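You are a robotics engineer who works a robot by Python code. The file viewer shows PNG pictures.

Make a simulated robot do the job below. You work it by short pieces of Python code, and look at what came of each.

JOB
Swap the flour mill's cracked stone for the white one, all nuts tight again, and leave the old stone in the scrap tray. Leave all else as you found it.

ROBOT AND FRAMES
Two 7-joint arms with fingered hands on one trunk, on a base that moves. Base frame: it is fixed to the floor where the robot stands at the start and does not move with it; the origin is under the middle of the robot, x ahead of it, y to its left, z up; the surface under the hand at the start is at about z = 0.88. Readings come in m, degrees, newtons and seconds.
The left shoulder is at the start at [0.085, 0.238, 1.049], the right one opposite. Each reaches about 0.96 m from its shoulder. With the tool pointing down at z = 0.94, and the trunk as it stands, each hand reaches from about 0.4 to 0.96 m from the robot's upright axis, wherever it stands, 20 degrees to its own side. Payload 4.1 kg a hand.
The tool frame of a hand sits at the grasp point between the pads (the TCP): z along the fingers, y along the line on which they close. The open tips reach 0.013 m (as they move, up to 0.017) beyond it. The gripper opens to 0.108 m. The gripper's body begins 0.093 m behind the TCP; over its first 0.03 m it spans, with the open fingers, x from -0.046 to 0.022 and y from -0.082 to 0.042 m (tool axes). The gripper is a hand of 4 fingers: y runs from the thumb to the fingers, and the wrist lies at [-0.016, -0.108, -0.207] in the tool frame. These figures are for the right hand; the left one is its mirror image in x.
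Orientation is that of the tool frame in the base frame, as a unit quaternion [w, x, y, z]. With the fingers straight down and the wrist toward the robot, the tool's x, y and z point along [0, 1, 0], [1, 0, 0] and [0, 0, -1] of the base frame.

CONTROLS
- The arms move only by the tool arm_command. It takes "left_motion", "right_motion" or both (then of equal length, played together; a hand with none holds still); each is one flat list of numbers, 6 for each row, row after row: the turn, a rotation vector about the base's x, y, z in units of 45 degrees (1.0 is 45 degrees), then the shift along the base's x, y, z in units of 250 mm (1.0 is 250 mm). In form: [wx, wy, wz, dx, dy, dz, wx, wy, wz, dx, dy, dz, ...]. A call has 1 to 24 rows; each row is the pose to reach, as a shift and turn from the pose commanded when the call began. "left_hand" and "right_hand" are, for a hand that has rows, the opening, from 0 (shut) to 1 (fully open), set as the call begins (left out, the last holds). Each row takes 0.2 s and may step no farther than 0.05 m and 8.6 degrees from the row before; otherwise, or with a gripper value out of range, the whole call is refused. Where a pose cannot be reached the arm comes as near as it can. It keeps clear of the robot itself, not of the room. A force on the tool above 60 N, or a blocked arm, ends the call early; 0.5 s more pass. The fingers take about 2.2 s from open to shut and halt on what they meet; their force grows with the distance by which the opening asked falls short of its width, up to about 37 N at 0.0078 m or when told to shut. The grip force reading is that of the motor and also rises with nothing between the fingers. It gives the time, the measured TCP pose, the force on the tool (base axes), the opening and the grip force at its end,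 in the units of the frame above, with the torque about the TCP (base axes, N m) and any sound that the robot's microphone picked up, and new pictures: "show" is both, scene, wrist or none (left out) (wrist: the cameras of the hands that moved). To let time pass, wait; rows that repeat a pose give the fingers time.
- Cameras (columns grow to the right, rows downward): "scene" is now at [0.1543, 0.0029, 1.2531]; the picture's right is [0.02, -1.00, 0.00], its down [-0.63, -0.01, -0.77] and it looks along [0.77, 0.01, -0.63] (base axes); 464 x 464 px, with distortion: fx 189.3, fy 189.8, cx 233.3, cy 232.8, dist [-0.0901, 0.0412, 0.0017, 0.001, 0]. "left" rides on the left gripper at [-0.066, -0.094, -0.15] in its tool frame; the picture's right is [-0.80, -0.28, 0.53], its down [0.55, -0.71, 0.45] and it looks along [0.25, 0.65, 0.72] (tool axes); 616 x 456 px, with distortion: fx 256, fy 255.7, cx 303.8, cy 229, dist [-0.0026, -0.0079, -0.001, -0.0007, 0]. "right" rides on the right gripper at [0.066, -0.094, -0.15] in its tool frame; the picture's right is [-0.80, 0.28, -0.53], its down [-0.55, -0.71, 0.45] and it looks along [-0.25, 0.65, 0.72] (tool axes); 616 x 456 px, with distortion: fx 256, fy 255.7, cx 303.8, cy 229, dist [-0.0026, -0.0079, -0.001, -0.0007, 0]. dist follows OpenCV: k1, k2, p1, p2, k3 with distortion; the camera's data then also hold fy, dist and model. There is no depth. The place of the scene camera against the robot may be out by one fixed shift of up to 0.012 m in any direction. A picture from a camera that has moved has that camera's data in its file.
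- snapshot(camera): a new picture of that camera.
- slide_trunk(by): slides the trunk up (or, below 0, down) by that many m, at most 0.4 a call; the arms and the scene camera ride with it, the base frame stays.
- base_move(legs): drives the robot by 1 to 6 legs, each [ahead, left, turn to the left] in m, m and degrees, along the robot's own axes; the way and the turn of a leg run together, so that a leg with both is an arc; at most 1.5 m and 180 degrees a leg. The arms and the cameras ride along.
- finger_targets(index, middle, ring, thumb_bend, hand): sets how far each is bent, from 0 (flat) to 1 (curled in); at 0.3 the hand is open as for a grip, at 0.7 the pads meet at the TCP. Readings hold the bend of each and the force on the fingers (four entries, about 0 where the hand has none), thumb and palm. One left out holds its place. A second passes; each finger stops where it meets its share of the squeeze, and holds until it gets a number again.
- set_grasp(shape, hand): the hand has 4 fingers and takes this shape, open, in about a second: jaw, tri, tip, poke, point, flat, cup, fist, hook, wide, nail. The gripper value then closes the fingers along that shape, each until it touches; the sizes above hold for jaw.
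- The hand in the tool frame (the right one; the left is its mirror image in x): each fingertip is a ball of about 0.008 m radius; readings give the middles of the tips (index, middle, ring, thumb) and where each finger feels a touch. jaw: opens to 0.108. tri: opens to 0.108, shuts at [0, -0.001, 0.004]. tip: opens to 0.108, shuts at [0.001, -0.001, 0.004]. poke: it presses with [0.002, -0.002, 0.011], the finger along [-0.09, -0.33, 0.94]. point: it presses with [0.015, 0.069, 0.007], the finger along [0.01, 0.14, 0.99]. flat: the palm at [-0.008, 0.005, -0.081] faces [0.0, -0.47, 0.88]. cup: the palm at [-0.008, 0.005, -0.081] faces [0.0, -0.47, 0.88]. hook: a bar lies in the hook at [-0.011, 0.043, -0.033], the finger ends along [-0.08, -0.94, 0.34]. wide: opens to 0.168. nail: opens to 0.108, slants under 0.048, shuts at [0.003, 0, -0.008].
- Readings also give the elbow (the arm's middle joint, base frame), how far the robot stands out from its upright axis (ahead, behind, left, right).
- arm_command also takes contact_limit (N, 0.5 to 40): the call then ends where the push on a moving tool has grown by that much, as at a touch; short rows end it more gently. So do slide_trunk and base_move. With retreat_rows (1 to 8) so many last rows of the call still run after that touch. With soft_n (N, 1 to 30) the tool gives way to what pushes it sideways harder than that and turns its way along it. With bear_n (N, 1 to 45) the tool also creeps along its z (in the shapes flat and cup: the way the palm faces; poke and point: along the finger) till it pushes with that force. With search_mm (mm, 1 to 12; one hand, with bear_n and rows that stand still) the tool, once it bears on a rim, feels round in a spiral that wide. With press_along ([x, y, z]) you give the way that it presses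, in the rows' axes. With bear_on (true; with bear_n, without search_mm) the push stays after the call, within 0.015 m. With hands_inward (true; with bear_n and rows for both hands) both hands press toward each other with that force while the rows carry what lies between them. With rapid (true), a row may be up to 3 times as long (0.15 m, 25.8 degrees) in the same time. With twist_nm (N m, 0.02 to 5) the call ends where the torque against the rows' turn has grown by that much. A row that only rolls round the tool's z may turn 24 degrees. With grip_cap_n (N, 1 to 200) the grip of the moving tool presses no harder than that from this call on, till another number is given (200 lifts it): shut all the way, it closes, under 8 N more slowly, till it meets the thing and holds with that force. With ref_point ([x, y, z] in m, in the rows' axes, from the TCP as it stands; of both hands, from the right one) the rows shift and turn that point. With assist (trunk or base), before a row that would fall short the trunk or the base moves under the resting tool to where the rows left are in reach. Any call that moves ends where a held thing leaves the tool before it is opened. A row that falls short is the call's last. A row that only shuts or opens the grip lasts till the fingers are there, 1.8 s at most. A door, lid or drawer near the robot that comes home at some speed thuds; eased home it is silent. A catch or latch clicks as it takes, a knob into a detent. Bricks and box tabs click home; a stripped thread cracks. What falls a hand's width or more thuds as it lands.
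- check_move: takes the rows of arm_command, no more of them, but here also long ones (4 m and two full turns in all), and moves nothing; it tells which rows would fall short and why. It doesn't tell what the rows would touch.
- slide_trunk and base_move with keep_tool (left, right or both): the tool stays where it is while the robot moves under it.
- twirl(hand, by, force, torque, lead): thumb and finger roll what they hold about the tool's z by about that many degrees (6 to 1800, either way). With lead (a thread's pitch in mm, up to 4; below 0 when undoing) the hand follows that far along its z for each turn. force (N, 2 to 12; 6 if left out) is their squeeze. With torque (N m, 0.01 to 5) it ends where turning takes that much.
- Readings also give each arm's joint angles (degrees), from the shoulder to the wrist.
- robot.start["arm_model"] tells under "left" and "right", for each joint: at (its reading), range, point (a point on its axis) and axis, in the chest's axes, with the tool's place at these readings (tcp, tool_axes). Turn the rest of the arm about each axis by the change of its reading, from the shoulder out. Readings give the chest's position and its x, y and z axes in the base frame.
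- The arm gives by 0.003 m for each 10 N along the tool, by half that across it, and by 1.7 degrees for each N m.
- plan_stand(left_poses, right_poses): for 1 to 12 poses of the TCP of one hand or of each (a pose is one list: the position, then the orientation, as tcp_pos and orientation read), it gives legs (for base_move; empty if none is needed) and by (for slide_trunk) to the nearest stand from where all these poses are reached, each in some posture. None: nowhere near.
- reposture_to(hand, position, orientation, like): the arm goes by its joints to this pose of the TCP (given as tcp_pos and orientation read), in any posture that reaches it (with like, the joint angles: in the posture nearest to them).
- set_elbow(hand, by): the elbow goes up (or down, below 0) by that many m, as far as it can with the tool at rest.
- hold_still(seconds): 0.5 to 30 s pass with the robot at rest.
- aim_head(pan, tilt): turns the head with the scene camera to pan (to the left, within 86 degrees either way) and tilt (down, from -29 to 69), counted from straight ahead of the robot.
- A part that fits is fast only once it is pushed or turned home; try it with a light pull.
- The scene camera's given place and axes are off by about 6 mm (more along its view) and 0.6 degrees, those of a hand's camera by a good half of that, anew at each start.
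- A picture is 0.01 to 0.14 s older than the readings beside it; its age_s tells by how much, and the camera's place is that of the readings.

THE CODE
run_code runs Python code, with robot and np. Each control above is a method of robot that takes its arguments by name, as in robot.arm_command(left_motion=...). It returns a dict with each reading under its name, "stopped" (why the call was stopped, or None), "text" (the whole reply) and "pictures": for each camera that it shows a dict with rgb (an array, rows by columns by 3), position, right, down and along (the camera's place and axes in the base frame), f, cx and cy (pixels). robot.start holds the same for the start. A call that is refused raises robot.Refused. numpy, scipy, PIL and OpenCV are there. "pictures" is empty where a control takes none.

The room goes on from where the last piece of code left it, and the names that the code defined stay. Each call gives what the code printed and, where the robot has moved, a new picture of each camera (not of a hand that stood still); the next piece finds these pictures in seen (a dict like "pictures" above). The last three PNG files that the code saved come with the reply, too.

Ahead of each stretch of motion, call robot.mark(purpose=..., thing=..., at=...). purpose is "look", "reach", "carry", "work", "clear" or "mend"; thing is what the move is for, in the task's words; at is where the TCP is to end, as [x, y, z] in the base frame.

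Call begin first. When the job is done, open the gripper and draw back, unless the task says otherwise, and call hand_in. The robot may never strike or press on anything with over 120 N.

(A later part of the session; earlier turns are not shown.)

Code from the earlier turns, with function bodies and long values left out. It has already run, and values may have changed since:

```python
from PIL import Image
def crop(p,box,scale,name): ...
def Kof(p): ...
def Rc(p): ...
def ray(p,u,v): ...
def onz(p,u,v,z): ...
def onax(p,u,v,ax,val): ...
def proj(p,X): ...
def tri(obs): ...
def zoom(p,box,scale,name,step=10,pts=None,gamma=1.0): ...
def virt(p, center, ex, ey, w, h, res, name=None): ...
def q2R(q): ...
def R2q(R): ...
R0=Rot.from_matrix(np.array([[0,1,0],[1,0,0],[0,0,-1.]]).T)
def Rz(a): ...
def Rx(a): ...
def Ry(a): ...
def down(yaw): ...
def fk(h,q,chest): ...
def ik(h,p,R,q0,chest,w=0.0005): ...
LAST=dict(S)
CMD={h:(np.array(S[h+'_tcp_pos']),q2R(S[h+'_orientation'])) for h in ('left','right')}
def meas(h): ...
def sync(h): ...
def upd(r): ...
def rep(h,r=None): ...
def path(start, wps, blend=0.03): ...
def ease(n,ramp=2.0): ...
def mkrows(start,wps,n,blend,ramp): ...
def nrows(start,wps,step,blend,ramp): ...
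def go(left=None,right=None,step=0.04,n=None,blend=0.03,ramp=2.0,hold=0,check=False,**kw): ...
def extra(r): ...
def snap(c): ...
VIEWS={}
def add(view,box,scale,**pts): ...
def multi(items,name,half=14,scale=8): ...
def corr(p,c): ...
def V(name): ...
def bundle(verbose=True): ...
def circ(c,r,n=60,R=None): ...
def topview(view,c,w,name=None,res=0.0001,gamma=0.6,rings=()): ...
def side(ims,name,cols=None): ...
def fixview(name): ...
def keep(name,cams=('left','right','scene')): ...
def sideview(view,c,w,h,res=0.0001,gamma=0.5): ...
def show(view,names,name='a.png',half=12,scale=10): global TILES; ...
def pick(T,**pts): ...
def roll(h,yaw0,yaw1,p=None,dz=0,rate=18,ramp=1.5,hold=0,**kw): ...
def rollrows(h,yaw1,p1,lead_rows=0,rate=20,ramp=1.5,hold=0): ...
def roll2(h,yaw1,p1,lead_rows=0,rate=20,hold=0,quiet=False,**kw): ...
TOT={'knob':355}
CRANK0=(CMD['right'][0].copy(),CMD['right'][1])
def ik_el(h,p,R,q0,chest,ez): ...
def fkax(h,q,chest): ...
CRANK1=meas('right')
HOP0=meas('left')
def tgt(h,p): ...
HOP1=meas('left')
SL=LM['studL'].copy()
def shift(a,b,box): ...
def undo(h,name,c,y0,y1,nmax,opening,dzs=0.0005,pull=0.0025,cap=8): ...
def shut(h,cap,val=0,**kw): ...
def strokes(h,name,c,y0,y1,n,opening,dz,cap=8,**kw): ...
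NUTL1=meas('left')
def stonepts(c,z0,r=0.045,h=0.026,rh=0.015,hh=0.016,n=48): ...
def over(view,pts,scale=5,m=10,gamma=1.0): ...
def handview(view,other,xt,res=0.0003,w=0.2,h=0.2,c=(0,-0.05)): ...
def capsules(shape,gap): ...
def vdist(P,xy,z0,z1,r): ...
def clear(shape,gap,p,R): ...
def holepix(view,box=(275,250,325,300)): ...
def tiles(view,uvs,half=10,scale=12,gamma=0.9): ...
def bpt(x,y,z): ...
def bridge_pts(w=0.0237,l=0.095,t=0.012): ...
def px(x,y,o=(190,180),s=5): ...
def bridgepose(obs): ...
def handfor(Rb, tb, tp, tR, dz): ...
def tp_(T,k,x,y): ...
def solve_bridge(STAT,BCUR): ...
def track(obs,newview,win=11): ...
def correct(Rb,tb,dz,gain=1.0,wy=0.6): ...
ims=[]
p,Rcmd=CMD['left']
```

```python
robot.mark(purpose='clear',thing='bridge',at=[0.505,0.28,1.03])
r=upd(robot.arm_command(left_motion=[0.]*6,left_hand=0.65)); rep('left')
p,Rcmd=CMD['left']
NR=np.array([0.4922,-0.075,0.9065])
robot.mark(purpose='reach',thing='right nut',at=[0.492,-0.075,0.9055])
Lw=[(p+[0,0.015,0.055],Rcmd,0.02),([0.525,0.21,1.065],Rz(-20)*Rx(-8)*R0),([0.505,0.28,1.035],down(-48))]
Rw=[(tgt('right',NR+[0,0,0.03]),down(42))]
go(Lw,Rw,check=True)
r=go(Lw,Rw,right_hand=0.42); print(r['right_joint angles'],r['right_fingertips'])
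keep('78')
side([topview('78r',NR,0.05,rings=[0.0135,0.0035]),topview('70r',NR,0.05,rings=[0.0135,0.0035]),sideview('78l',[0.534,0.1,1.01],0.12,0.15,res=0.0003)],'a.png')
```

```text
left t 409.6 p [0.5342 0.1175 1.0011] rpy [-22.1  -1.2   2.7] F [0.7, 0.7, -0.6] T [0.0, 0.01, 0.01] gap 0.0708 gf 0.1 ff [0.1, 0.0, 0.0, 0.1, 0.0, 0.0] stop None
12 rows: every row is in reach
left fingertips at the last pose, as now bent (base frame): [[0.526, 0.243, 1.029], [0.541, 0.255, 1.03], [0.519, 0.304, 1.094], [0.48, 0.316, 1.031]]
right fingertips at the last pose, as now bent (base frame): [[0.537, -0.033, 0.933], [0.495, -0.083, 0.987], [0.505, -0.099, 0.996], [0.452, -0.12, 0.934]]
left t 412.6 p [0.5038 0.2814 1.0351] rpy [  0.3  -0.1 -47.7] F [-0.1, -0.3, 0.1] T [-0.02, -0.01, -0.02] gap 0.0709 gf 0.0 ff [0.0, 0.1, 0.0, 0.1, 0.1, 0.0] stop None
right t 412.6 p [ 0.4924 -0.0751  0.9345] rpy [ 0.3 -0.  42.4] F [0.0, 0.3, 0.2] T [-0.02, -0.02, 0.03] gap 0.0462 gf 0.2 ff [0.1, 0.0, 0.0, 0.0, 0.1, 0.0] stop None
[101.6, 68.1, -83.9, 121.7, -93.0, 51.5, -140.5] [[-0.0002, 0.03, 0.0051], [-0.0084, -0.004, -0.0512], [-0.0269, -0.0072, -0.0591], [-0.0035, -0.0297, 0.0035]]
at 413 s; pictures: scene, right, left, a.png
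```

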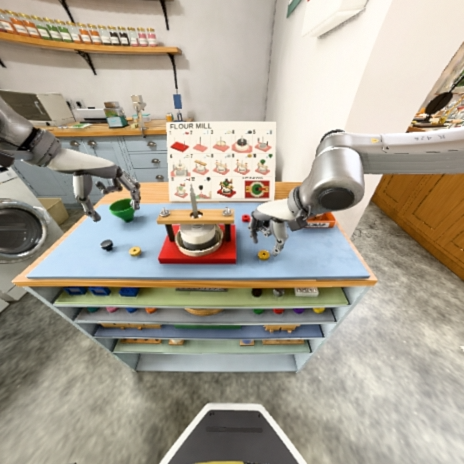

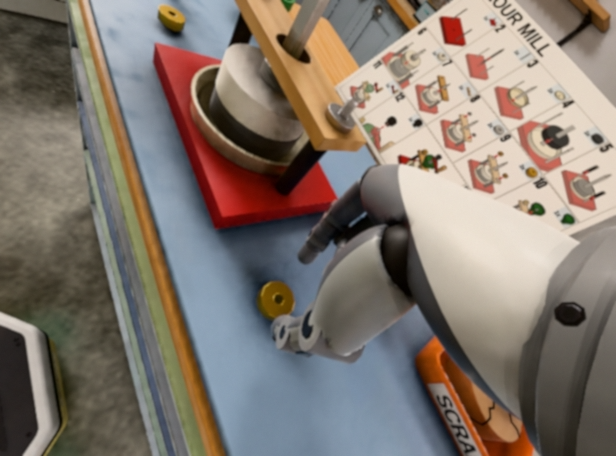

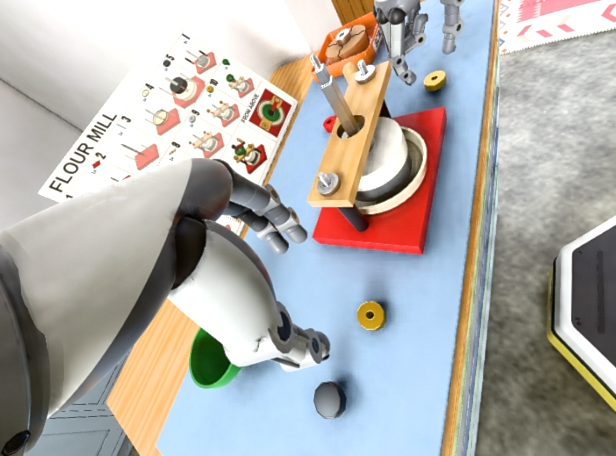

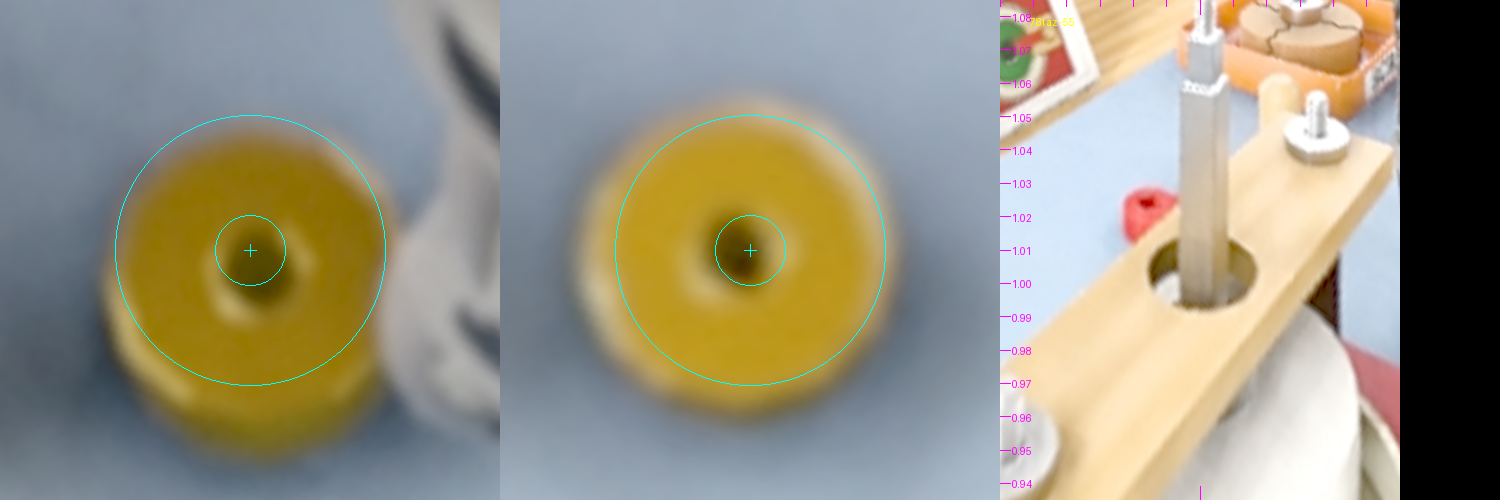

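```python
R=down(42)
g=tgt('right',np.array([0.4912,-0.0755,0.9058])-R.apply([-0.0005,-0.0003,0]))
r=go(right=[(g,R)],step=0.012,right_hand=0.37)
keep('79',('right',))
r=shut('right',7)
if r['right_gripper_force']<5.5: shut('right',7)
keep('80',('right',))
robot.mark(purpose='carry',thing='right nut: onto its stud',at=[0.536,0.0215,1.027])
SR2=np.array([0.536,0.0216,1.0225]); SL2=np.array([0.5332,0.1762,1.0228])
Rw=[(g+[0,0,0.10],R,0.04),([0.52,-0.02,1.06],down(45),0.03),(tgt('right',SR2+[0,0,0.022]),down(45))]
r=go(right=Rw,step=0.035); print(r['right_fingertips'])
keep('81')
def nutpix(view,box=(272,258,322,308)):
    zoom(VIEWS[view],box,9,'t.png',5,gamma=0.8); return Image.open('t.png').copy()
side([nutpix('79r'),nutpix('80r'),nutpix('81r'),sideview('81l',SR2+[0,0,0.008],0.06,0.06,res=0.00013),sideview('81r',SR2+[0,0,0.008],0.06,0.06,res=0.00013),sideview('81s',SR2+[0,0,0.008],0.06,0.06,res=0.00013)],'a.png',3)
```

```text
right t 413.7 p [ 0.4908 -0.075   0.9072] rpy [ 0.3 -0.  42.4] F [0.5, -0.3, -0.4] T [-0.01, 0.02, -0.02] gap 0.0405 gf 0.0 ff [0.0, 0.0, 0.1, 0.1, 0.0, 0.1] stop None
right t 415.2 p [ 0.4911 -0.0754  0.9073] rpy [ 0.3 -0.  42.4] F [-0.2, -0.4, -0.8] T [0.0, -0.03, 0.0] gap 0.0279 gf 7.0 ff [5.4, 0.0, 0.0, 0.1, 5.4, 0.0] stop None
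   tips [[-0.0001, 0.0206, 0.0042], [-0.009, -0.0042, -0.057], [-0.0275, -0.0071, -0.0645], [-0.0011, -0.0215, 0.0025]]
right t 417.5 p [0.5346 0.0227 1.0425] rpy [-0.1  0.2 45. ] F [-0.2, -0.3, -1.1] T [0.02, -0.03, 0.0] gap 0.0274 gf 7.4 ff [5.2, 0.0, 0.0, 0.0, 5.1, 0.1] stop None
[[-0.0002, 0.0203, 0.0038], [-0.0083, -0.0033, -0.0642], [-0.0272, -0.0053, -0.0705], [-0.0011, -0.0215, 0.0025]]
at 418 s; pictures: scene, right, t.png, a.png
```

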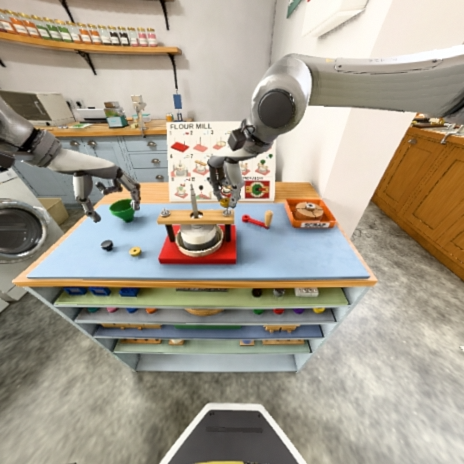

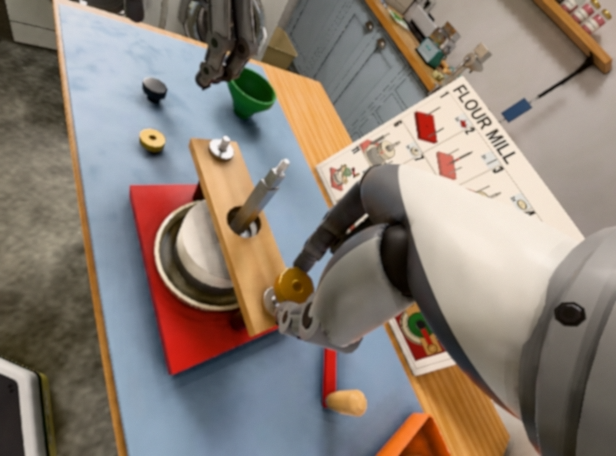

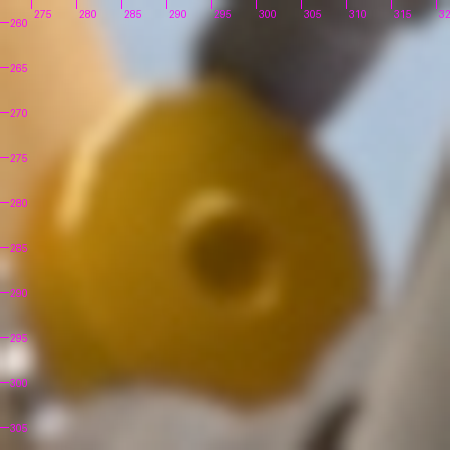

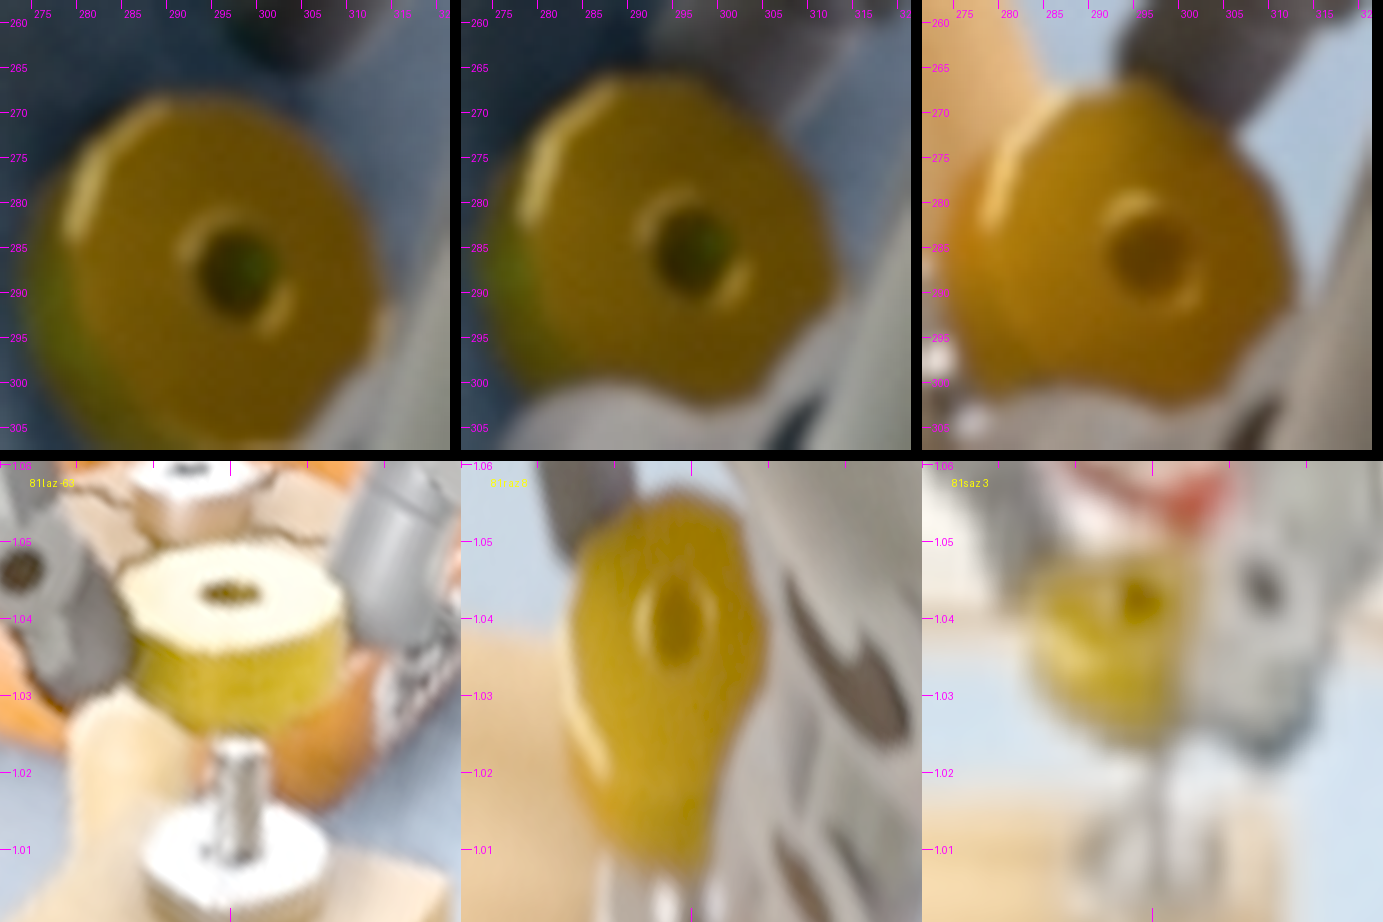

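```python
p=CMD['right'][0]+[-0.0005,-0.002,0]
r=go(right=[(p+[0,0,-0.003],down(45),0.002),(p+[0,0,-0.02],down(45))],n=7,ramp=1,contact_limit=2.5); print(r['right_fingertips'])
keep('82')
side([nutpix('82r'),sideview('82l',SR2+[0,0,0.003],0.06,0.06,res=0.00013),sideview('82s',SR2+[0,0,0.003],0.06,0.06,res=0.00013)],'a.png',3)
```

```text
right t 419.6 p [0.5343 0.0209 1.0274] rpy [-0.1  0.2 45. ] F [0.0, -1.2, 0.4] T [0.0, 0.01, -0.01] gap 0.0262 gf 6.7 ff [5.4, 0.1, 0.0, 0.0, 5.8, 0.0] stop stopped in row 7 (right hand): the force on the tool changed by as much as was asked; the commanded pose now lies on the row's line, as far along as the tool got
[[-0.0002, 0.0203, 0.0038], [-0.0083, -0.0033, -0.0642], [-0.0272, -0.0053, -0.0705], [-0.0011, -0.0215, 0.0025]]
at 420 s; pictures: scene, right, t.png, a.png
```

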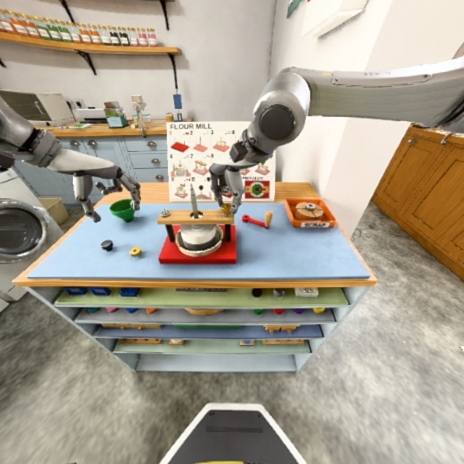

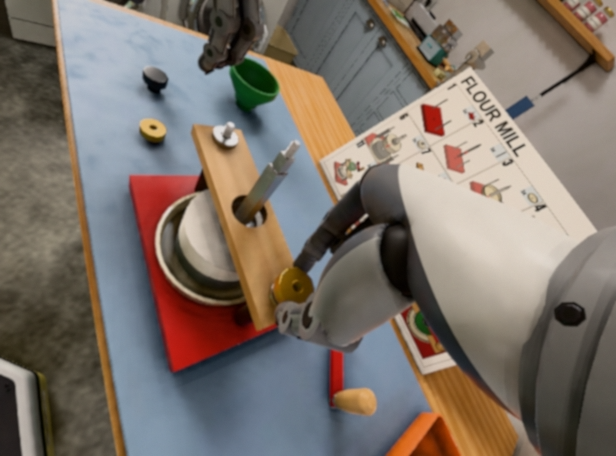

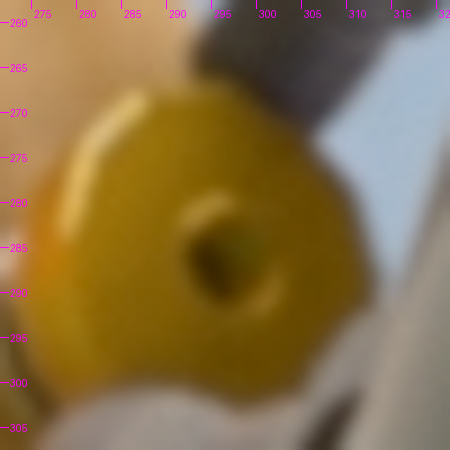

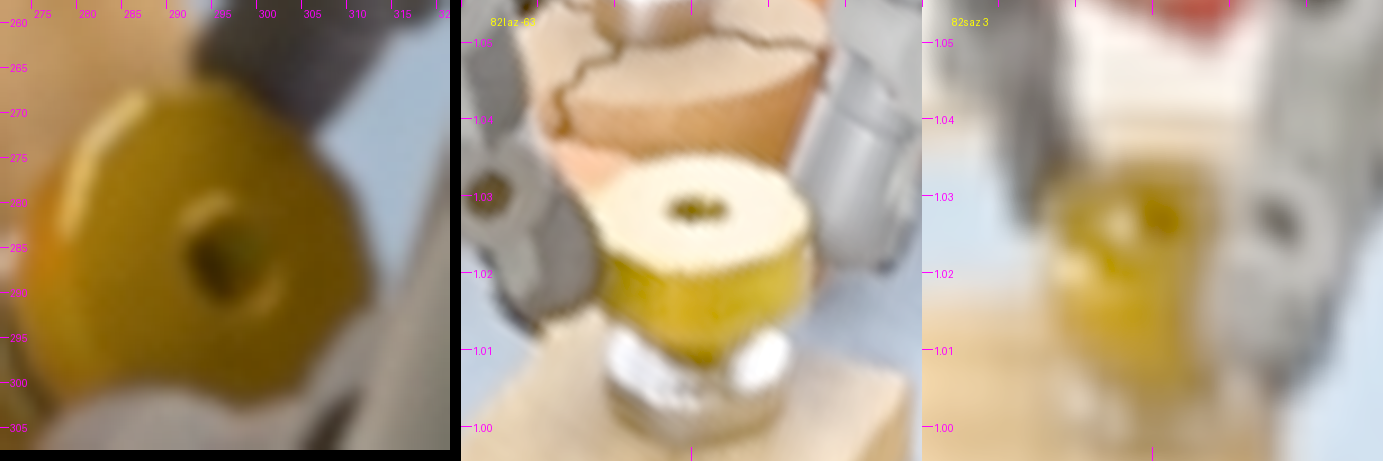

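```python
robot.mark(purpose='work',thing='right nut: screw it tight',at=[0.535,0.0212,1.0215])
c=np.array([0.535,0.0214,1.0262])
r=roll2('right',-72,c,twist_nm=0.12,hold=0); extra(r) if r['stopped'] else None
TOT['tR']=-117
def tighten(h,name,c,y0,y1,n,opening,dz,cap=8,push=0.0006,tw=0.12,rate=20):
    for i in range(n):
        roll2(h,y0,c,lead_rows=1,quiet=True,**{h+'_hand':opening})
        r=shut(h,cap)
        c=c+[0,0,-dz]
        r=roll2(h,y1,c+[0,0,-push],twist_nm=tw,rate=rate)
        ye=(meas(h)[1]*R0.inv()).as_euler('xyz',degrees=True)[2]; TOT[name]+=round(ye-y0)
        if 'sound' in r['text'] or r['stopped']: extra(r); break
    print('total',TOT[name]); return c
c=tighten('right','tR',np.array([0.535,0.0214,1.025]),48,-72,2,0.35,0.0005)
keep('83')
zs=[]
for v in ('82l','83l'):
    zoom(VIEWS[v],(340,40,400,100),8,'t.png',10); zs.append(Image.open('t.png').copy())
side(zs+[nutpix('83r')],'a.png')
```

```text
right t 421.7 p [0.5347 0.0213 1.0269] rpy [  0.4  -0.3 -71.8] F [3.2, 0.7, 2.0] T [0.0, -0.03, 0.06] gap 0.0258 gf 6.8 ff [5.7, 0.0, 0.1, 0.0, 5.5, 0.0] stop None
right t 426.3 p [0.537  0.0215 1.025 ] rpy [ 0.4 -0.3 48.3] F [0.1, 0.2, 0.1] T [0.01, 0.0, 0.02] gap 0.0261 gf 5.2 ff [3.6, 0.0, 0.0, 0.0, 3.7, 0.0] stop None
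   tips [[0.001, 0.0186, 0.0029], [-0.0098, -0.0043, -0.0558], [-0.0272, -0.0067, -0.0652], [-0.0006, -0.0224, 0.003]]
right t 428.4 p [0.5356 0.0209 1.0236] rpy [  0.4  -0.3 -71.8] F [-1.0, -2.1, 0.6] T [-0.02, 0.01, 0.01] gap 0.0237 gf 7.5 ff [8.1, 0.1, 0.0, 0.0, 6.1, 0.1] stop None
right t 433.0 p [0.5364 0.0212 1.0242] rpy [ 0.1 -0.1 48.3] F [0.7, 0.9, -0.1] T [0.01, 0.0, 0.0] gap 0.0254 gf 8.0 ff [7.6, 0.1, 0.0, 0.0, 7.1, 0.0] stop None
   tips [[-0.0008, 0.0205, 0.0037], [-0.0091, -0.0051, -0.0567], [-0.0274, -0.0069, -0.0652], [-0.0018, -0.0209, 0.0026]]
right t 435.1 p [0.5355 0.0204 1.0226] rpy [  0.1  -0.1 -72.1] F [2.4, -0.4, 1.8] T [0.01, -0.02, 0.04] gap 0.0245 gf 7.8 ff [7.6, 0.1, 0.0, 0.0, 6.3, 0.0] stop None
total -357
at 435 s; pictures: scene, right, t.png, a.png
```

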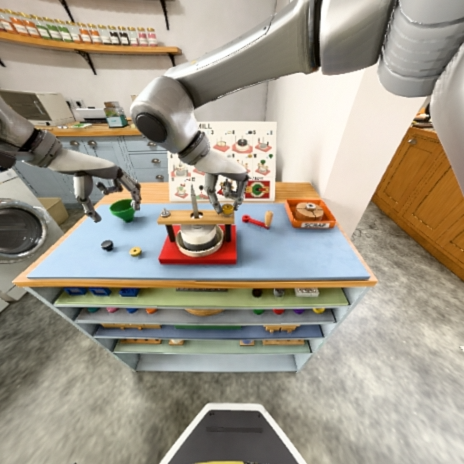

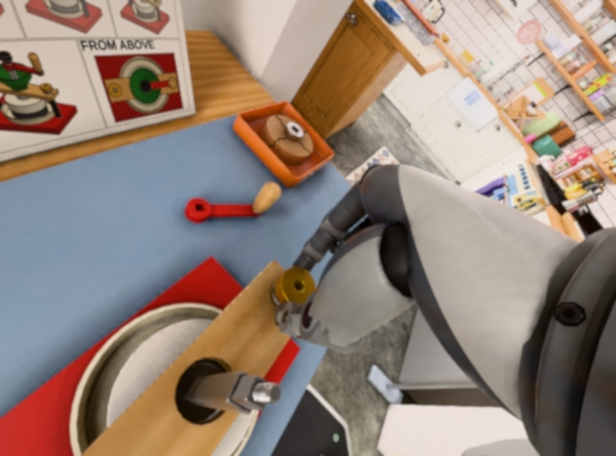

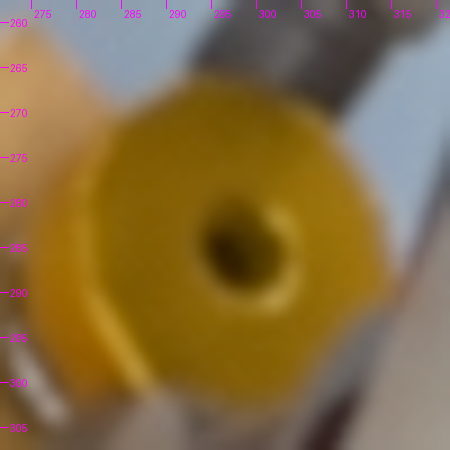

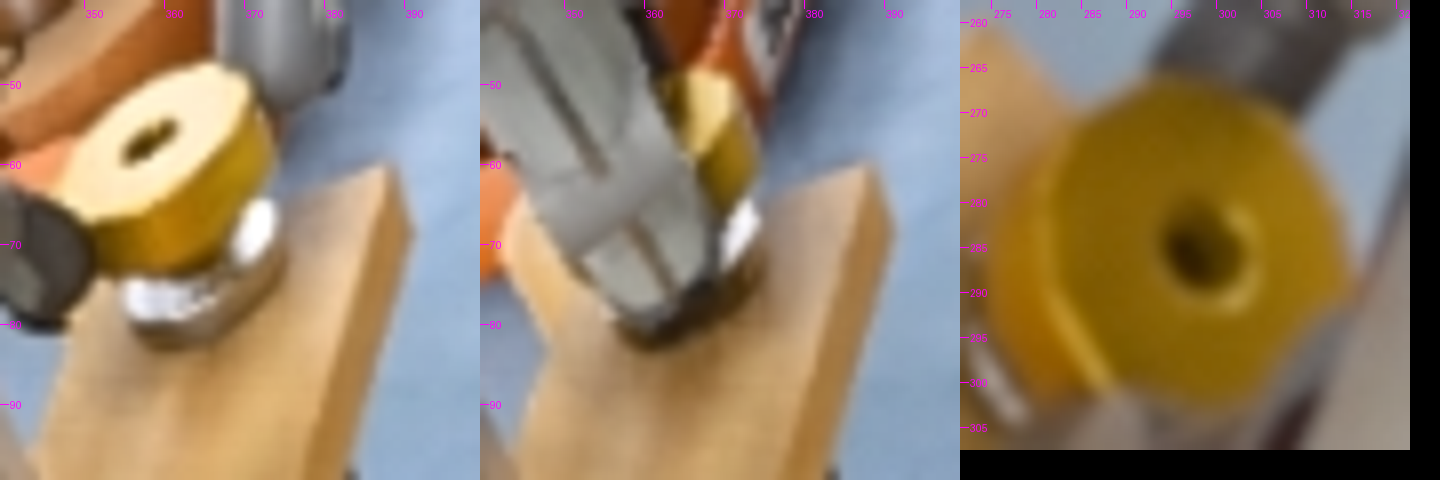

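```python
c=tighten('right','tR',c+[0,0,0.0003],48,-72,5,0.35,0.00045)
keep('84')
zs=[]
for v in ('83l','84l'):
    zoom(VIEWS[v],(340,40,400,100),8,'t.png',10); zs.append(Image.open('t.png').copy())
side(zs+[nutpix('84r'),nutpix('34r')],'a.png')
```

```text
right t 439.9 p [0.5354 0.0214 1.0254] rpy [-0.  -0.3 48.4] F [1.1, 0.5, 0.3] T [0.01, -0.05, 0.04] gap 0.0225 gf 7.2 ff [7.8, 0.0, 0.0, 0.0, 6.6, 0.1] stop None
   tips [[0.0, 0.0187, 0.0042], [-0.0089, -0.0047, -0.0573], [-0.0265, -0.0079, -0.0662], [-0.0001, -0.021, 0.0027]]
right t 442.0 p [0.5362 0.0204 1.0246] rpy [  0.2  -0.6 -71.7] F [-1.2, -2.9, 1.3] T [0.01, -0.01, 0.04] gap 0.0224 gf 8.0 ff [7.9, 0.0, 0.0, 0.0, 6.1, 0.0] stop None
right t 446.6 p [0.5355 0.0212 1.0233] rpy [ 0.2 -0.5 48.3] F [-0.2, 0.4, 0.3] T [0.01, -0.01, 0.05] gap 0.0253 gf 3.3 ff [3.6, 0.0, 0.0, 0.1, 3.3, 0.0] stop None
   tips [[0.0, 0.0191, 0.0041], [-0.0089, -0.0032, -0.0568], [-0.0272, -0.0073, -0.0649], [-0.001, -0.0236, 0.0035]]
right t 448.7 p [0.5364 0.0203 1.0215] rpy [  0.4  -0.4 -71.7] F [2.1, -1.5, 2.8] T [-0.02, -0.03, 0.01] gap 0.0248 gf 8.1 ff [8.6, 0.0, 0.1, 0.0, 5.7, 0.0] stop None
right t 453.4 p [0.5354 0.0208 1.0237] rpy [ 0.  -0.1 48.3] F [-1.1, -0.8, 0.8] T [-0.04, 0.0, -0.02] gap 0.0223 gf 8.3 ff [6.6, 0.1, 0.0, 0.1, 8.1, 0.1] stop None
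   tips [[0.0005, 0.019, 0.0042], [-0.0084, -0.0041, -0.0579], [-0.0275, -0.0071, -0.0647], [-0.0008, -0.0208, 0.0042]]
right t 455.5 p [0.5354 0.0212 1.0234] rpy [  0.4  -0.4 -71.8] F [-1.9, -2.0, 1.0] T [0.01, 0.0, 0.07] gap 0.022 gf 8.2 ff [8.5, 0.0, 0.0, 0.0, 6.7, 0.1] stop None
right t 460.3 p [0.5353 0.022  1.0232] rpy [ 0.4 -0.1 48.2] F [1.1, -0.9, 0.3] T [-0.01, 0.01, 0.05] gap 0.023 gf 7.8 ff [7.9, 0.0, 0.0, 0.1, 7.3, 0.0] stop None
   tips [[-0.0002, 0.0182, 0.0043], [-0.0091, -0.0051, -0.0581], [-0.027, -0.0064, -0.066], [-0.001, -0.0207, 0.0026]]
right t 462.4 p [0.5356 0.0214 1.0228] rpy [  0.1  -0.4 -71.7] F [-0.6, -2.9, 0.6] T [-0.04, 0.03, 0.02] gap 0.0236 gf 7.9 ff [8.9, 0.1, 0.1, 0.0, 6.3, 0.0] stop None
right t 467.0 p [0.5359 0.0226 1.0233] rpy [ 0.1 -0.1 48.2] F [0.7, -0.3, 0.4] T [-0.02, -0.02, 0.02] gap 0.0237 gf 7.7 ff [7.2, 0.1, 0.0, 0.0, 7.4, 0.1] stop None
   tips [[0.0012, 0.0193, 0.0044], [-0.0092, -0.0036, -0.0568], [-0.0266, -0.0065, -0.0657], [-0.0005, -0.0219, 0.0033]]
right t 469.1 p [0.5358 0.0205 1.0215] rpy [  0.4  -0.5 -71.8] F [1.7, -2.0, 1.1] T [0.03, -0.03, 0.03] gap 0.0234 gf 7.9 ff [9.1, 0.0, 0.1, 0.2, 5.8, 0.0] stop None
total -957
at 469 s; pictures: scene, t.png, a.png
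```

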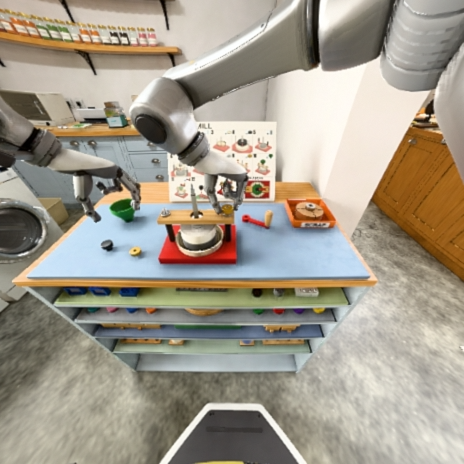

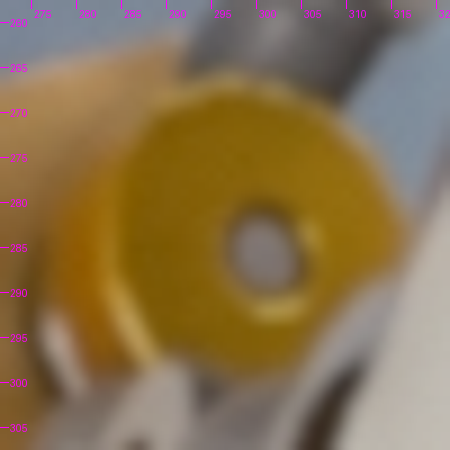

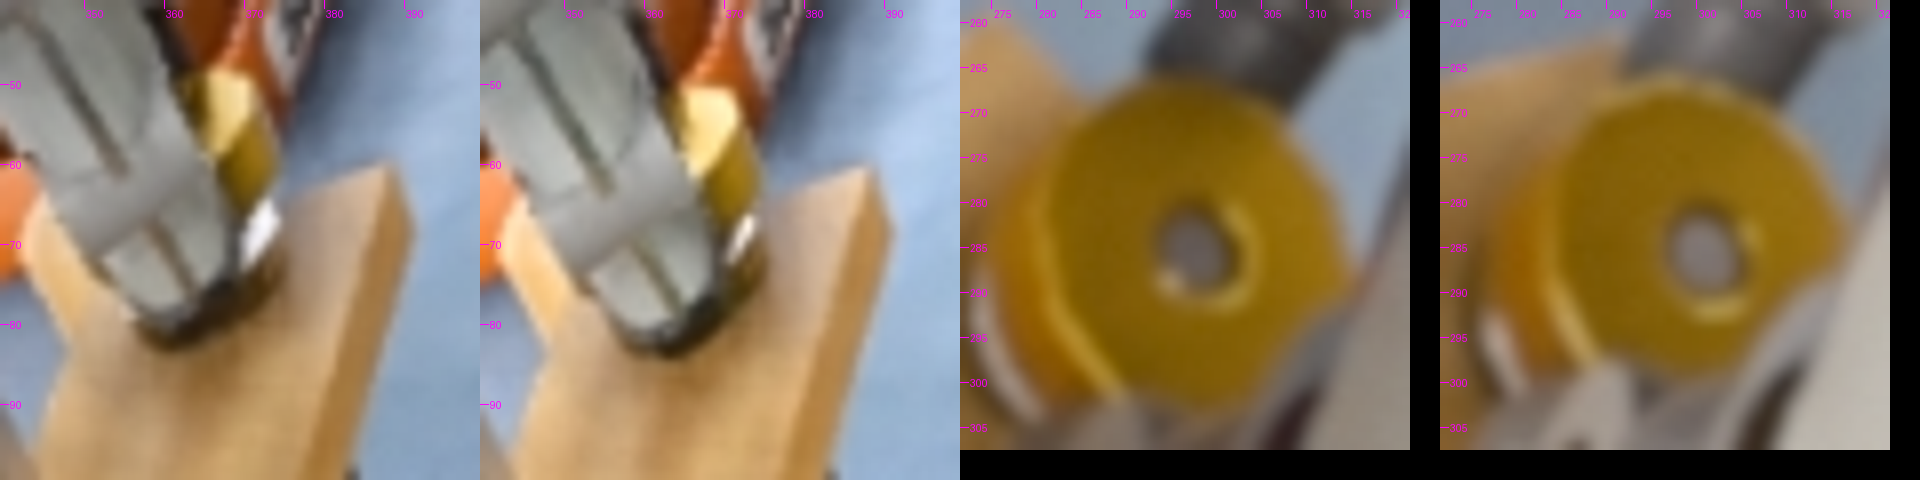

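```python
c=tighten('right','tR',c+[0,0.0003,0.0002],48,-72,2,0.35,0.0003,cap=10,push=0.0003,tw=0.11,rate=8)
print(LAST['right_fingertips'])
keep('85')
side([nutpix('85r'),topview('85r',SR2,0.045),topview('32r',SR2,0.045)],'a.png')
```

```text
right t 473.9 p [0.5364 0.0221 1.0221] rpy [ 0.2 -0.2 48.5] F [0.0, -0.9, 0.5] T [0.01, -0.02, -0.06] gap 0.024 gf 9.5 ff [8.9, 0.1, 0.1, 0.0, 9.2, 0.0] stop None
   tips [[0.0002, 0.0178, 0.0041], [-0.009, -0.0033, -0.0576], [-0.0272, -0.0083, -0.0668], [-0.0016, -0.0206, 0.0035]]
right t 477.8 p [0.5362 0.0217 1.0218] rpy [  0.   -0.5 -71.6] F [0.1, -3.8, -0.1] T [-0.06, 0.0, 0.03] gap 0.0232 gf 9.7 ff [10.7, 0.0, 0.0, 0.1, 7.0, 0.1] stop None
right t 482.4 p [0.5362 0.0226 1.0224] rpy [ 0.1  0.  48.3] F [0.3, -0.5, -0.5] T [0.02, -0.01, 0.04] gap 0.0242 gf 6.0 ff [5.6, 0.0, 0.0, 0.0, 5.8, 0.0] stop None
   tips [[0.0015, 0.0168, 0.004], [-0.0093, -0.0046, -0.0579], [-0.0268, -0.0069, -0.0647], [-0.0009, -0.0221, 0.003]]
right t 485.7 p [0.5368 0.0204 1.022 ] rpy [  0.2  -0.3 -44.6] F [1.1, 0.0, 0.2] T [-0.01, 0.0, 0.11] gap 0.0222 gf 9.7 ff [10.0, 0.0, 0.0, 0.0, 9.2, 0.1] stop stopped in row 14 (right hand): the torque grew by the amount asked; the commanded pose is now the measured one
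right joints allow a turn about the tool's z of: [260.0, -100.0]
stopped in row 14 (right hand): the torque grew by the amount asked; the commanded pose is now the measured one
total -1170
[[0.0001, 0.0178, 0.0044], [-0.0092, -0.0039, -0.0634], [-0.026, -0.0042, -0.0704], [-0.0009, -0.0213, 0.0032]]
at 486 s; pictures: scene, right, t.png, a.png
```

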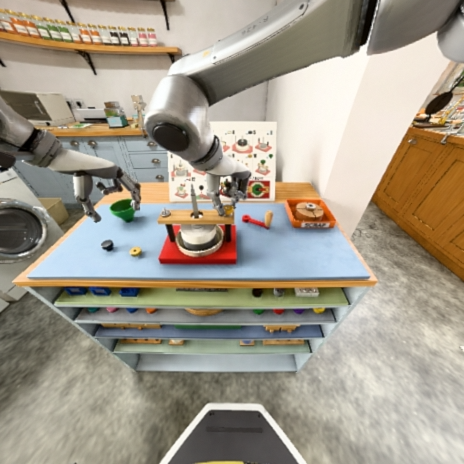

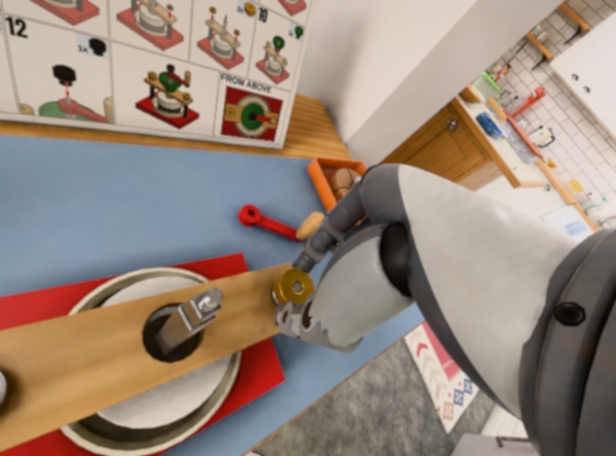

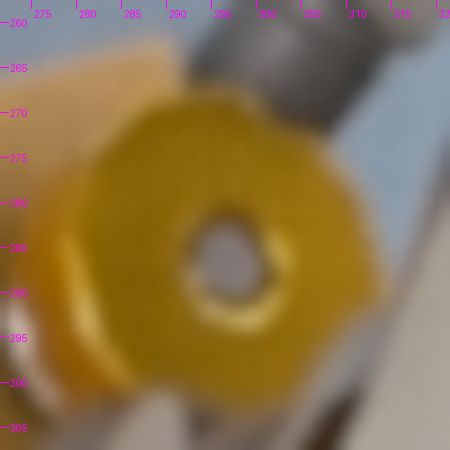

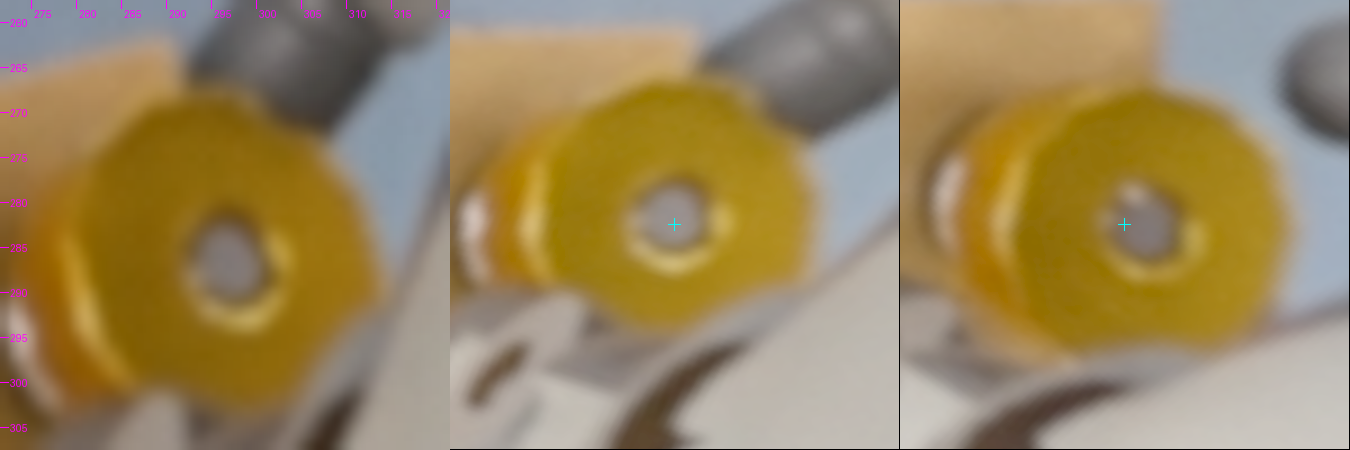

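```python
import inspect
for h in ['left','right']:
    print(h, CMD[h][0], meas(h)[0])
print(LAST['text'][:3000])
print(HOP0,HOP1,CRANK0,CRANK1,NUTL1,SL2, TOT)
```

```text
left [0.505 0.28  1.035] [0.5043 0.2806 1.0336]
right [0.5368 0.0204 1.022 ] [0.5368 0.0204 1.022 ]
clock: 485.7
left_tcp_pos: [0.5043, 0.2806, 1.0336]
left_orientation: [-0.001, 0.933, 0.361, 0.002]
left_contact_force: [0.4, -0.7, 0.0]
left_torque: [-0.01, 0.01, -0.03]
left_finger_gap: 0.0709
left_gripper_force: 0.1
left_shape: tri
left_bend: [0.44, 0.44, 0.95, 0.44]
left_finger forces: [0.0, 0.0, 0.1, 0.1, 0.1, 0.0]
left_fingertips: [[-0.01, 0.0417, 0.0059], [0.0097, 0.0428, 0.0037], [0.0265, -0.008, -0.0599], [0.0045, -0.0426, 0.0027]]
left_joint angles: [132.1, 98.1, -111.1, 131.0, 115.7, -50.9, 5.0]
left_elbow: [0.1584, 0.5679, 1.2352]
right_tcp_pos: [0.5368, 0.0204, 1.022]
right_orientation: [0.002, 0.923, 0.386, 0.003]
right_contact_force: [1.1, 0.0, 0.2]
right_torque: [-0.01, 0.0, 0.11]
right_finger_gap: 0.0222
right_gripper_force: 9.7
right_shape: tip
right_bend: [0.61, 1.0, 1.0, 0.61]
right_finger forces: [10.0, 0.0, 0.0, 0.0, 9.2, 0.1]
right_fingertips: [[0.0001, 0.0178, 0.0044], [-0.0092, -0.0039, -0.0634], [-0.026, -0.0042, -0.0704], [-0.0009, -0.0213, 0.0032]]
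right_touch: [[-0.0009, 0.0134, 0.0037], -, -, [0.0001, -0.0147, 0.0039]]
right_joint angles: [134.0, 32.2, -104.8, 91.5, -75.8, 89.2, -60.4]
right_elbow: [0.3632, -0.219, 1.3428]
right joints allow a turn about the tool's z of: [260.0, -100.0]
trunk travel left (down, up): [-0.549, 0.391]
robot x, y, heading: [0.0014, -0.0019, -0.0]
stands out: [0.582, 0.289, 0.654, 0.303]
chest position: [0.0034, 0.0022, 1.0411]
chest axes: [[1.0, 0.0003, -0.0035], [-0.0003, 1.0, -0.0017], [0.0035, 0.0017, 1.0]]
head pan, tilt: [0.9, 39.1]
stopped in row 14 (right hand): the torque grew by the amount asked; the commanded pose is now the measured one
(array([0.5335, 0.0992, 1.0496]), Rotation.from_matrix(array([[ 0.5023,  0.8647, -0.0047],
                            [ 0.8647, -0.5023,  0.0042],
                            [ 0.0013, -0.0062, -1.    ]]))) (array([0.6609, 0.3714, 0.9535]), Rotation.from_matrix(array([[ 0.5023,  0.8647, -0.0047],
                            [ 0.8647, -0.5023,  0.0042],
                            [ 0.0013, -0.0062, -1.    ]]))) (array([0.5489, 0.0174, 1.1   ]), Rotation.from_matrix(array([[-0.0535,  0.9877, -0.147 ],
                            [ 0.3378,  0.1564,  0.9281],
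                            [ 0.9397,  0.    , -0.342 ]]))) (array([ 0.6199, -0.1126,  0.936 ]), Rotation.from_matrix(array([[ 0.1764,  0.8532,  0.4909],
                            [ 0.2921, -0.5216,  0.8016],
                            [ 0.94  ,  0.002 , -0.3412]]))) (array([0.5003, 0.2752, 0.9052]), Rotation.from_matrix(array([[ 0.6386,  0.7695, -0.0045],
                            [ 0.7695, -0.6386,  0.0001],
                            [-0.0028, -0.0035, -1.    ]]))) [0.5332 0.1762 1.0228] {'knob': 1225, 'nutR': 1193, 'nutL': 1228, 'tR': -1170}
at 486 s; pictures: none, as the robot has not moved
```

```python
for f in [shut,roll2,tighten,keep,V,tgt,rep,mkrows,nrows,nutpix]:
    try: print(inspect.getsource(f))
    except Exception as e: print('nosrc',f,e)
keep('86')
from PIL import Image
side([VIEWS['86s']['rgb'],VIEWS['86l']['rgb'],VIEWS['86r']['rgb']],'a.png',cols=2)
```

```text
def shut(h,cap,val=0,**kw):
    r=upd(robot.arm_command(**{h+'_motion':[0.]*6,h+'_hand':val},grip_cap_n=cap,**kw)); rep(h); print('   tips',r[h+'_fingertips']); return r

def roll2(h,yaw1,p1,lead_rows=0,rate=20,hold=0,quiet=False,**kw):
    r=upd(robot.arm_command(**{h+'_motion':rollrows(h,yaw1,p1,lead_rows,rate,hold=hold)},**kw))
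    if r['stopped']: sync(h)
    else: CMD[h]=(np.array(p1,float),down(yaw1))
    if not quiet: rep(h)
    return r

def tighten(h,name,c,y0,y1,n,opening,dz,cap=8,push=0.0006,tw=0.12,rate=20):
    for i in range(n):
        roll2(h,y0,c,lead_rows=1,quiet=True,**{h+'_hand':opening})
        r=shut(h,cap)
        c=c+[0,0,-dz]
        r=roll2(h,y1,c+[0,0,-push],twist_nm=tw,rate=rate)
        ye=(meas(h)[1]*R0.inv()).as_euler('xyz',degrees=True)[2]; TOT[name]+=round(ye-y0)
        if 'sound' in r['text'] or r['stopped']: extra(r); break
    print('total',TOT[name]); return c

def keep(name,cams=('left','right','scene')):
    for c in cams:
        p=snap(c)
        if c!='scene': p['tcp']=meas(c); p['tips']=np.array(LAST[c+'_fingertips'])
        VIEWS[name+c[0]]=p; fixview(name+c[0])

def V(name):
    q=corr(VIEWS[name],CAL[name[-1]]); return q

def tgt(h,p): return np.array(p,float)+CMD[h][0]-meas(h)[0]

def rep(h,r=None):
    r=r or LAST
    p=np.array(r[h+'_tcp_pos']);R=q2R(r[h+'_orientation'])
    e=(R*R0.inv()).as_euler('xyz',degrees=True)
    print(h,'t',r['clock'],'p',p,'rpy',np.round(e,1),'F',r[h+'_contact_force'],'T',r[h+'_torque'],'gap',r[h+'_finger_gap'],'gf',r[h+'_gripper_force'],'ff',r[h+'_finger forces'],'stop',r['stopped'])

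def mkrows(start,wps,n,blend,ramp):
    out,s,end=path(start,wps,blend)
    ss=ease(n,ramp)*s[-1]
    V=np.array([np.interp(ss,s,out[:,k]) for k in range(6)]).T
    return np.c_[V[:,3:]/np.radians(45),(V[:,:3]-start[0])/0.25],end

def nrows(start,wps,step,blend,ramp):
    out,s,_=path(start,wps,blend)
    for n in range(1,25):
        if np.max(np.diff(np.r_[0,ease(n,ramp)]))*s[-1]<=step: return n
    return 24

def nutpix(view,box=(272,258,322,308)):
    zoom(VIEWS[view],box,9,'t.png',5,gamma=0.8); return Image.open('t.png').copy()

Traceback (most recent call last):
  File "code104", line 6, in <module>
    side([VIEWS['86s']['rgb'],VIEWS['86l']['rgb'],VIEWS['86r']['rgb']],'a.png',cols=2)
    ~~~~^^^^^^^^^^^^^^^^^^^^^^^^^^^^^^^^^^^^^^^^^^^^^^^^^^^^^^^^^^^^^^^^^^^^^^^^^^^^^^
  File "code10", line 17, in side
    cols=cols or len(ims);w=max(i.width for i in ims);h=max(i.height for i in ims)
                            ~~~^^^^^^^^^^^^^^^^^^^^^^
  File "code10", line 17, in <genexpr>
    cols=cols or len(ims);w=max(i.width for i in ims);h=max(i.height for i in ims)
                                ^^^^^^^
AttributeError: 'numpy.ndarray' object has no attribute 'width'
at 486 s; pictures: none, as the robot has not moved
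```

```python
def I(n): return Image.fromarray(np.asarray(VIEWS[n]['rgb']).astype(np.uint8))
side([I('86s'),I('86l'),I('86r')],'a.png',cols=2)
print(sorted(VIEWS.keys()))
```

```text
['0l', '0r', '0s', '10l', '10r', '11l', '11r', '11s', '12l', '12r', '12s', '13l', '13r', '13s', '14l', '14r', '14s', '15l', '15r', '15s', '16l', '16r', '16s', '17l', '17r', '18l', '18r', '18s', '19l', '1l', '1r', '1s', '20l', '20r', '20s', '21l', '21r', '21s', '22l', '22r', '22s', '23l', '23r', '23s', '24l', '24r', '24s', '25l', '25r', '25s', '26l', '26r', '27l', '27r', '27s', '28l', '28r', '28s', '29l', '29r', '29s', '2l', '2r', '2s', '30l', '30r', '30s', '31l', '32l', '32r', '32s', '33r', '34r', '35l', '35r', '36l', '36r', '36s', '37l', '37r', '37s', '38l', '38r', '38s', '39l', '39r', '39s', '3l', '3r', '40l', '40r', '40s', '41l', '41r', '41s', '42r', '42s', '43r', '44l', '44r', '44s', '45l', '45r', '45s', '46l', '46r', '46s', '47l', '47r', '47s', '48l', '48r', '48s', '49l', '4l', '50l', '50r', '50s', '51l', '51r', '51s', '52l', '52r', '53l', '53r', '53s', '54l', '54r', '54s', '55l', '55r', '55s', '56l', '56r', '56s', '57l', '57r', '58l', '58r', '58s', '59l', '59r', '59s', '5l', '5r', '60l', '60r', '60s', '61l', '61r', '61s', '62l', '62r', '62s', '63l', '63r', '63s', '64r', '65r', '66l', '66r', '66s', '67l', '67r', '67s', '68l', '68r', '68s', '69l', '69r', '69s', '6l', '6r', '6s', '70l', '70r', '70s', '71l', '71r', '71s', '72l', '72r', '72s', '73l', '73r', '73s', '74l', '74r', '74s', '75l', '75r', '75s', '76l', '76r', '76s', '77l', '77r', '77s', '78l', '78r', '78s', '79r', '7l', '7r', '7s', '80r', '81l', '81r', '81s', '82l', '82r', '82s', '83l', '83r', '83s', '84l', '84r', '84s', '85l', '85r', '85s', '86l', '86r', '86s', '8l', '8r', '8s', '9l', '9r', '9s']
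at 486 s; pictures: a.png
```

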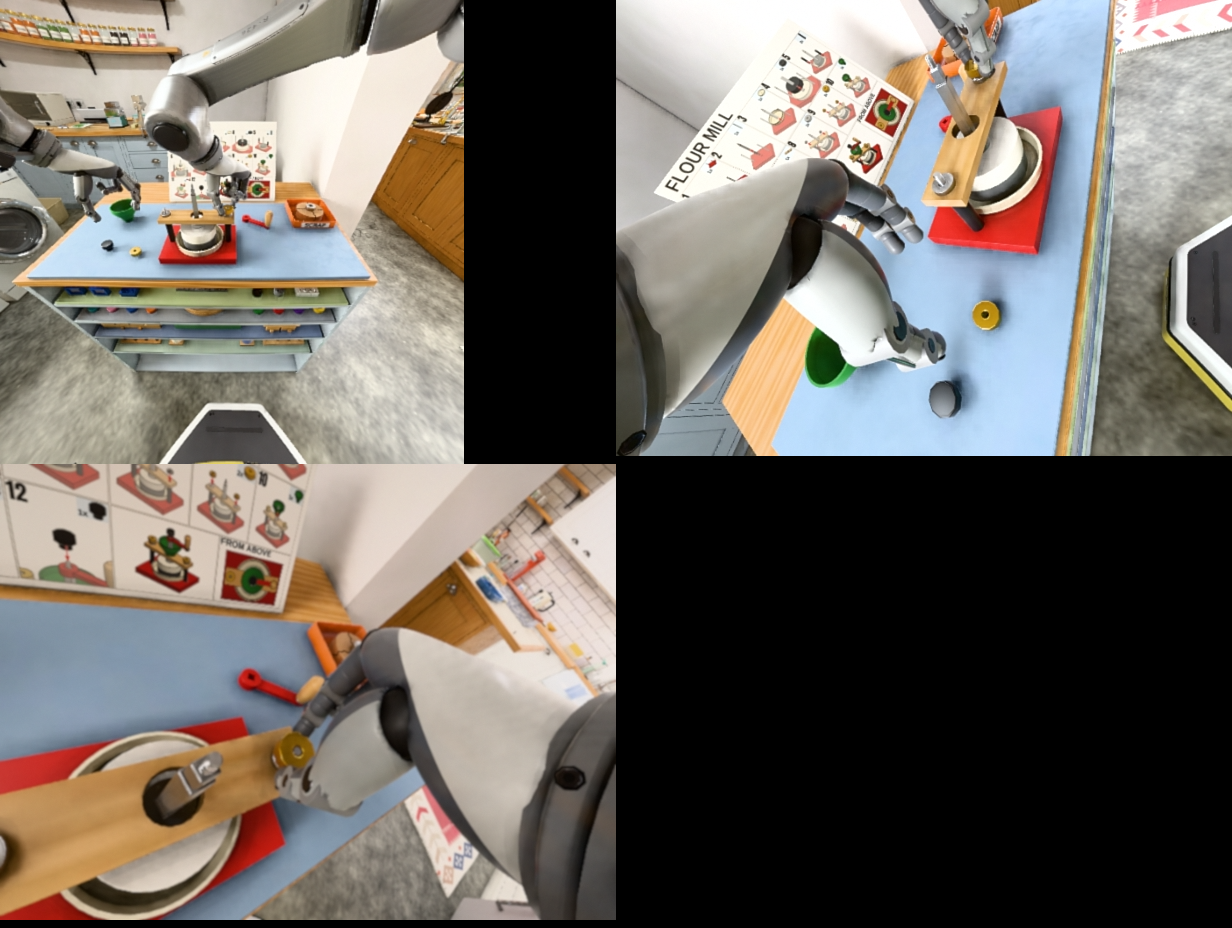

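```python
robot.mark(purpose='work',thing='right nut',at=[0.5368,0.0204,1.022])
r=roll2('right',-44.6-12,CMD['right'][0],rate=3,twist_nm=0.04); extra(r)
keep('87',('right',))
side([nutpix('86r'),nutpix('87r')],'a.png')
```

```text
right t 486.8 p [0.5366 0.0203 1.0219] rpy [  0.1  -0.4 -46.5] F [1.3, 0.1, -0.6] T [0.01, -0.01, 0.17] gap 0.0222 gf 9.8 ff [11.2, 0.0, 0.0, 0.1, 9.1, 0.1] stop stopped in row 3 (right hand): the torque grew by the amount asked; the commanded pose is now the measured one
right joints allow a turn about the tool's z of: [260.0, -110.0]
stopped in row 3 (right hand): the torque grew by the amount asked; the commanded pose is now the measured one
at 487 s; pictures: scene, t.png, a.png
```

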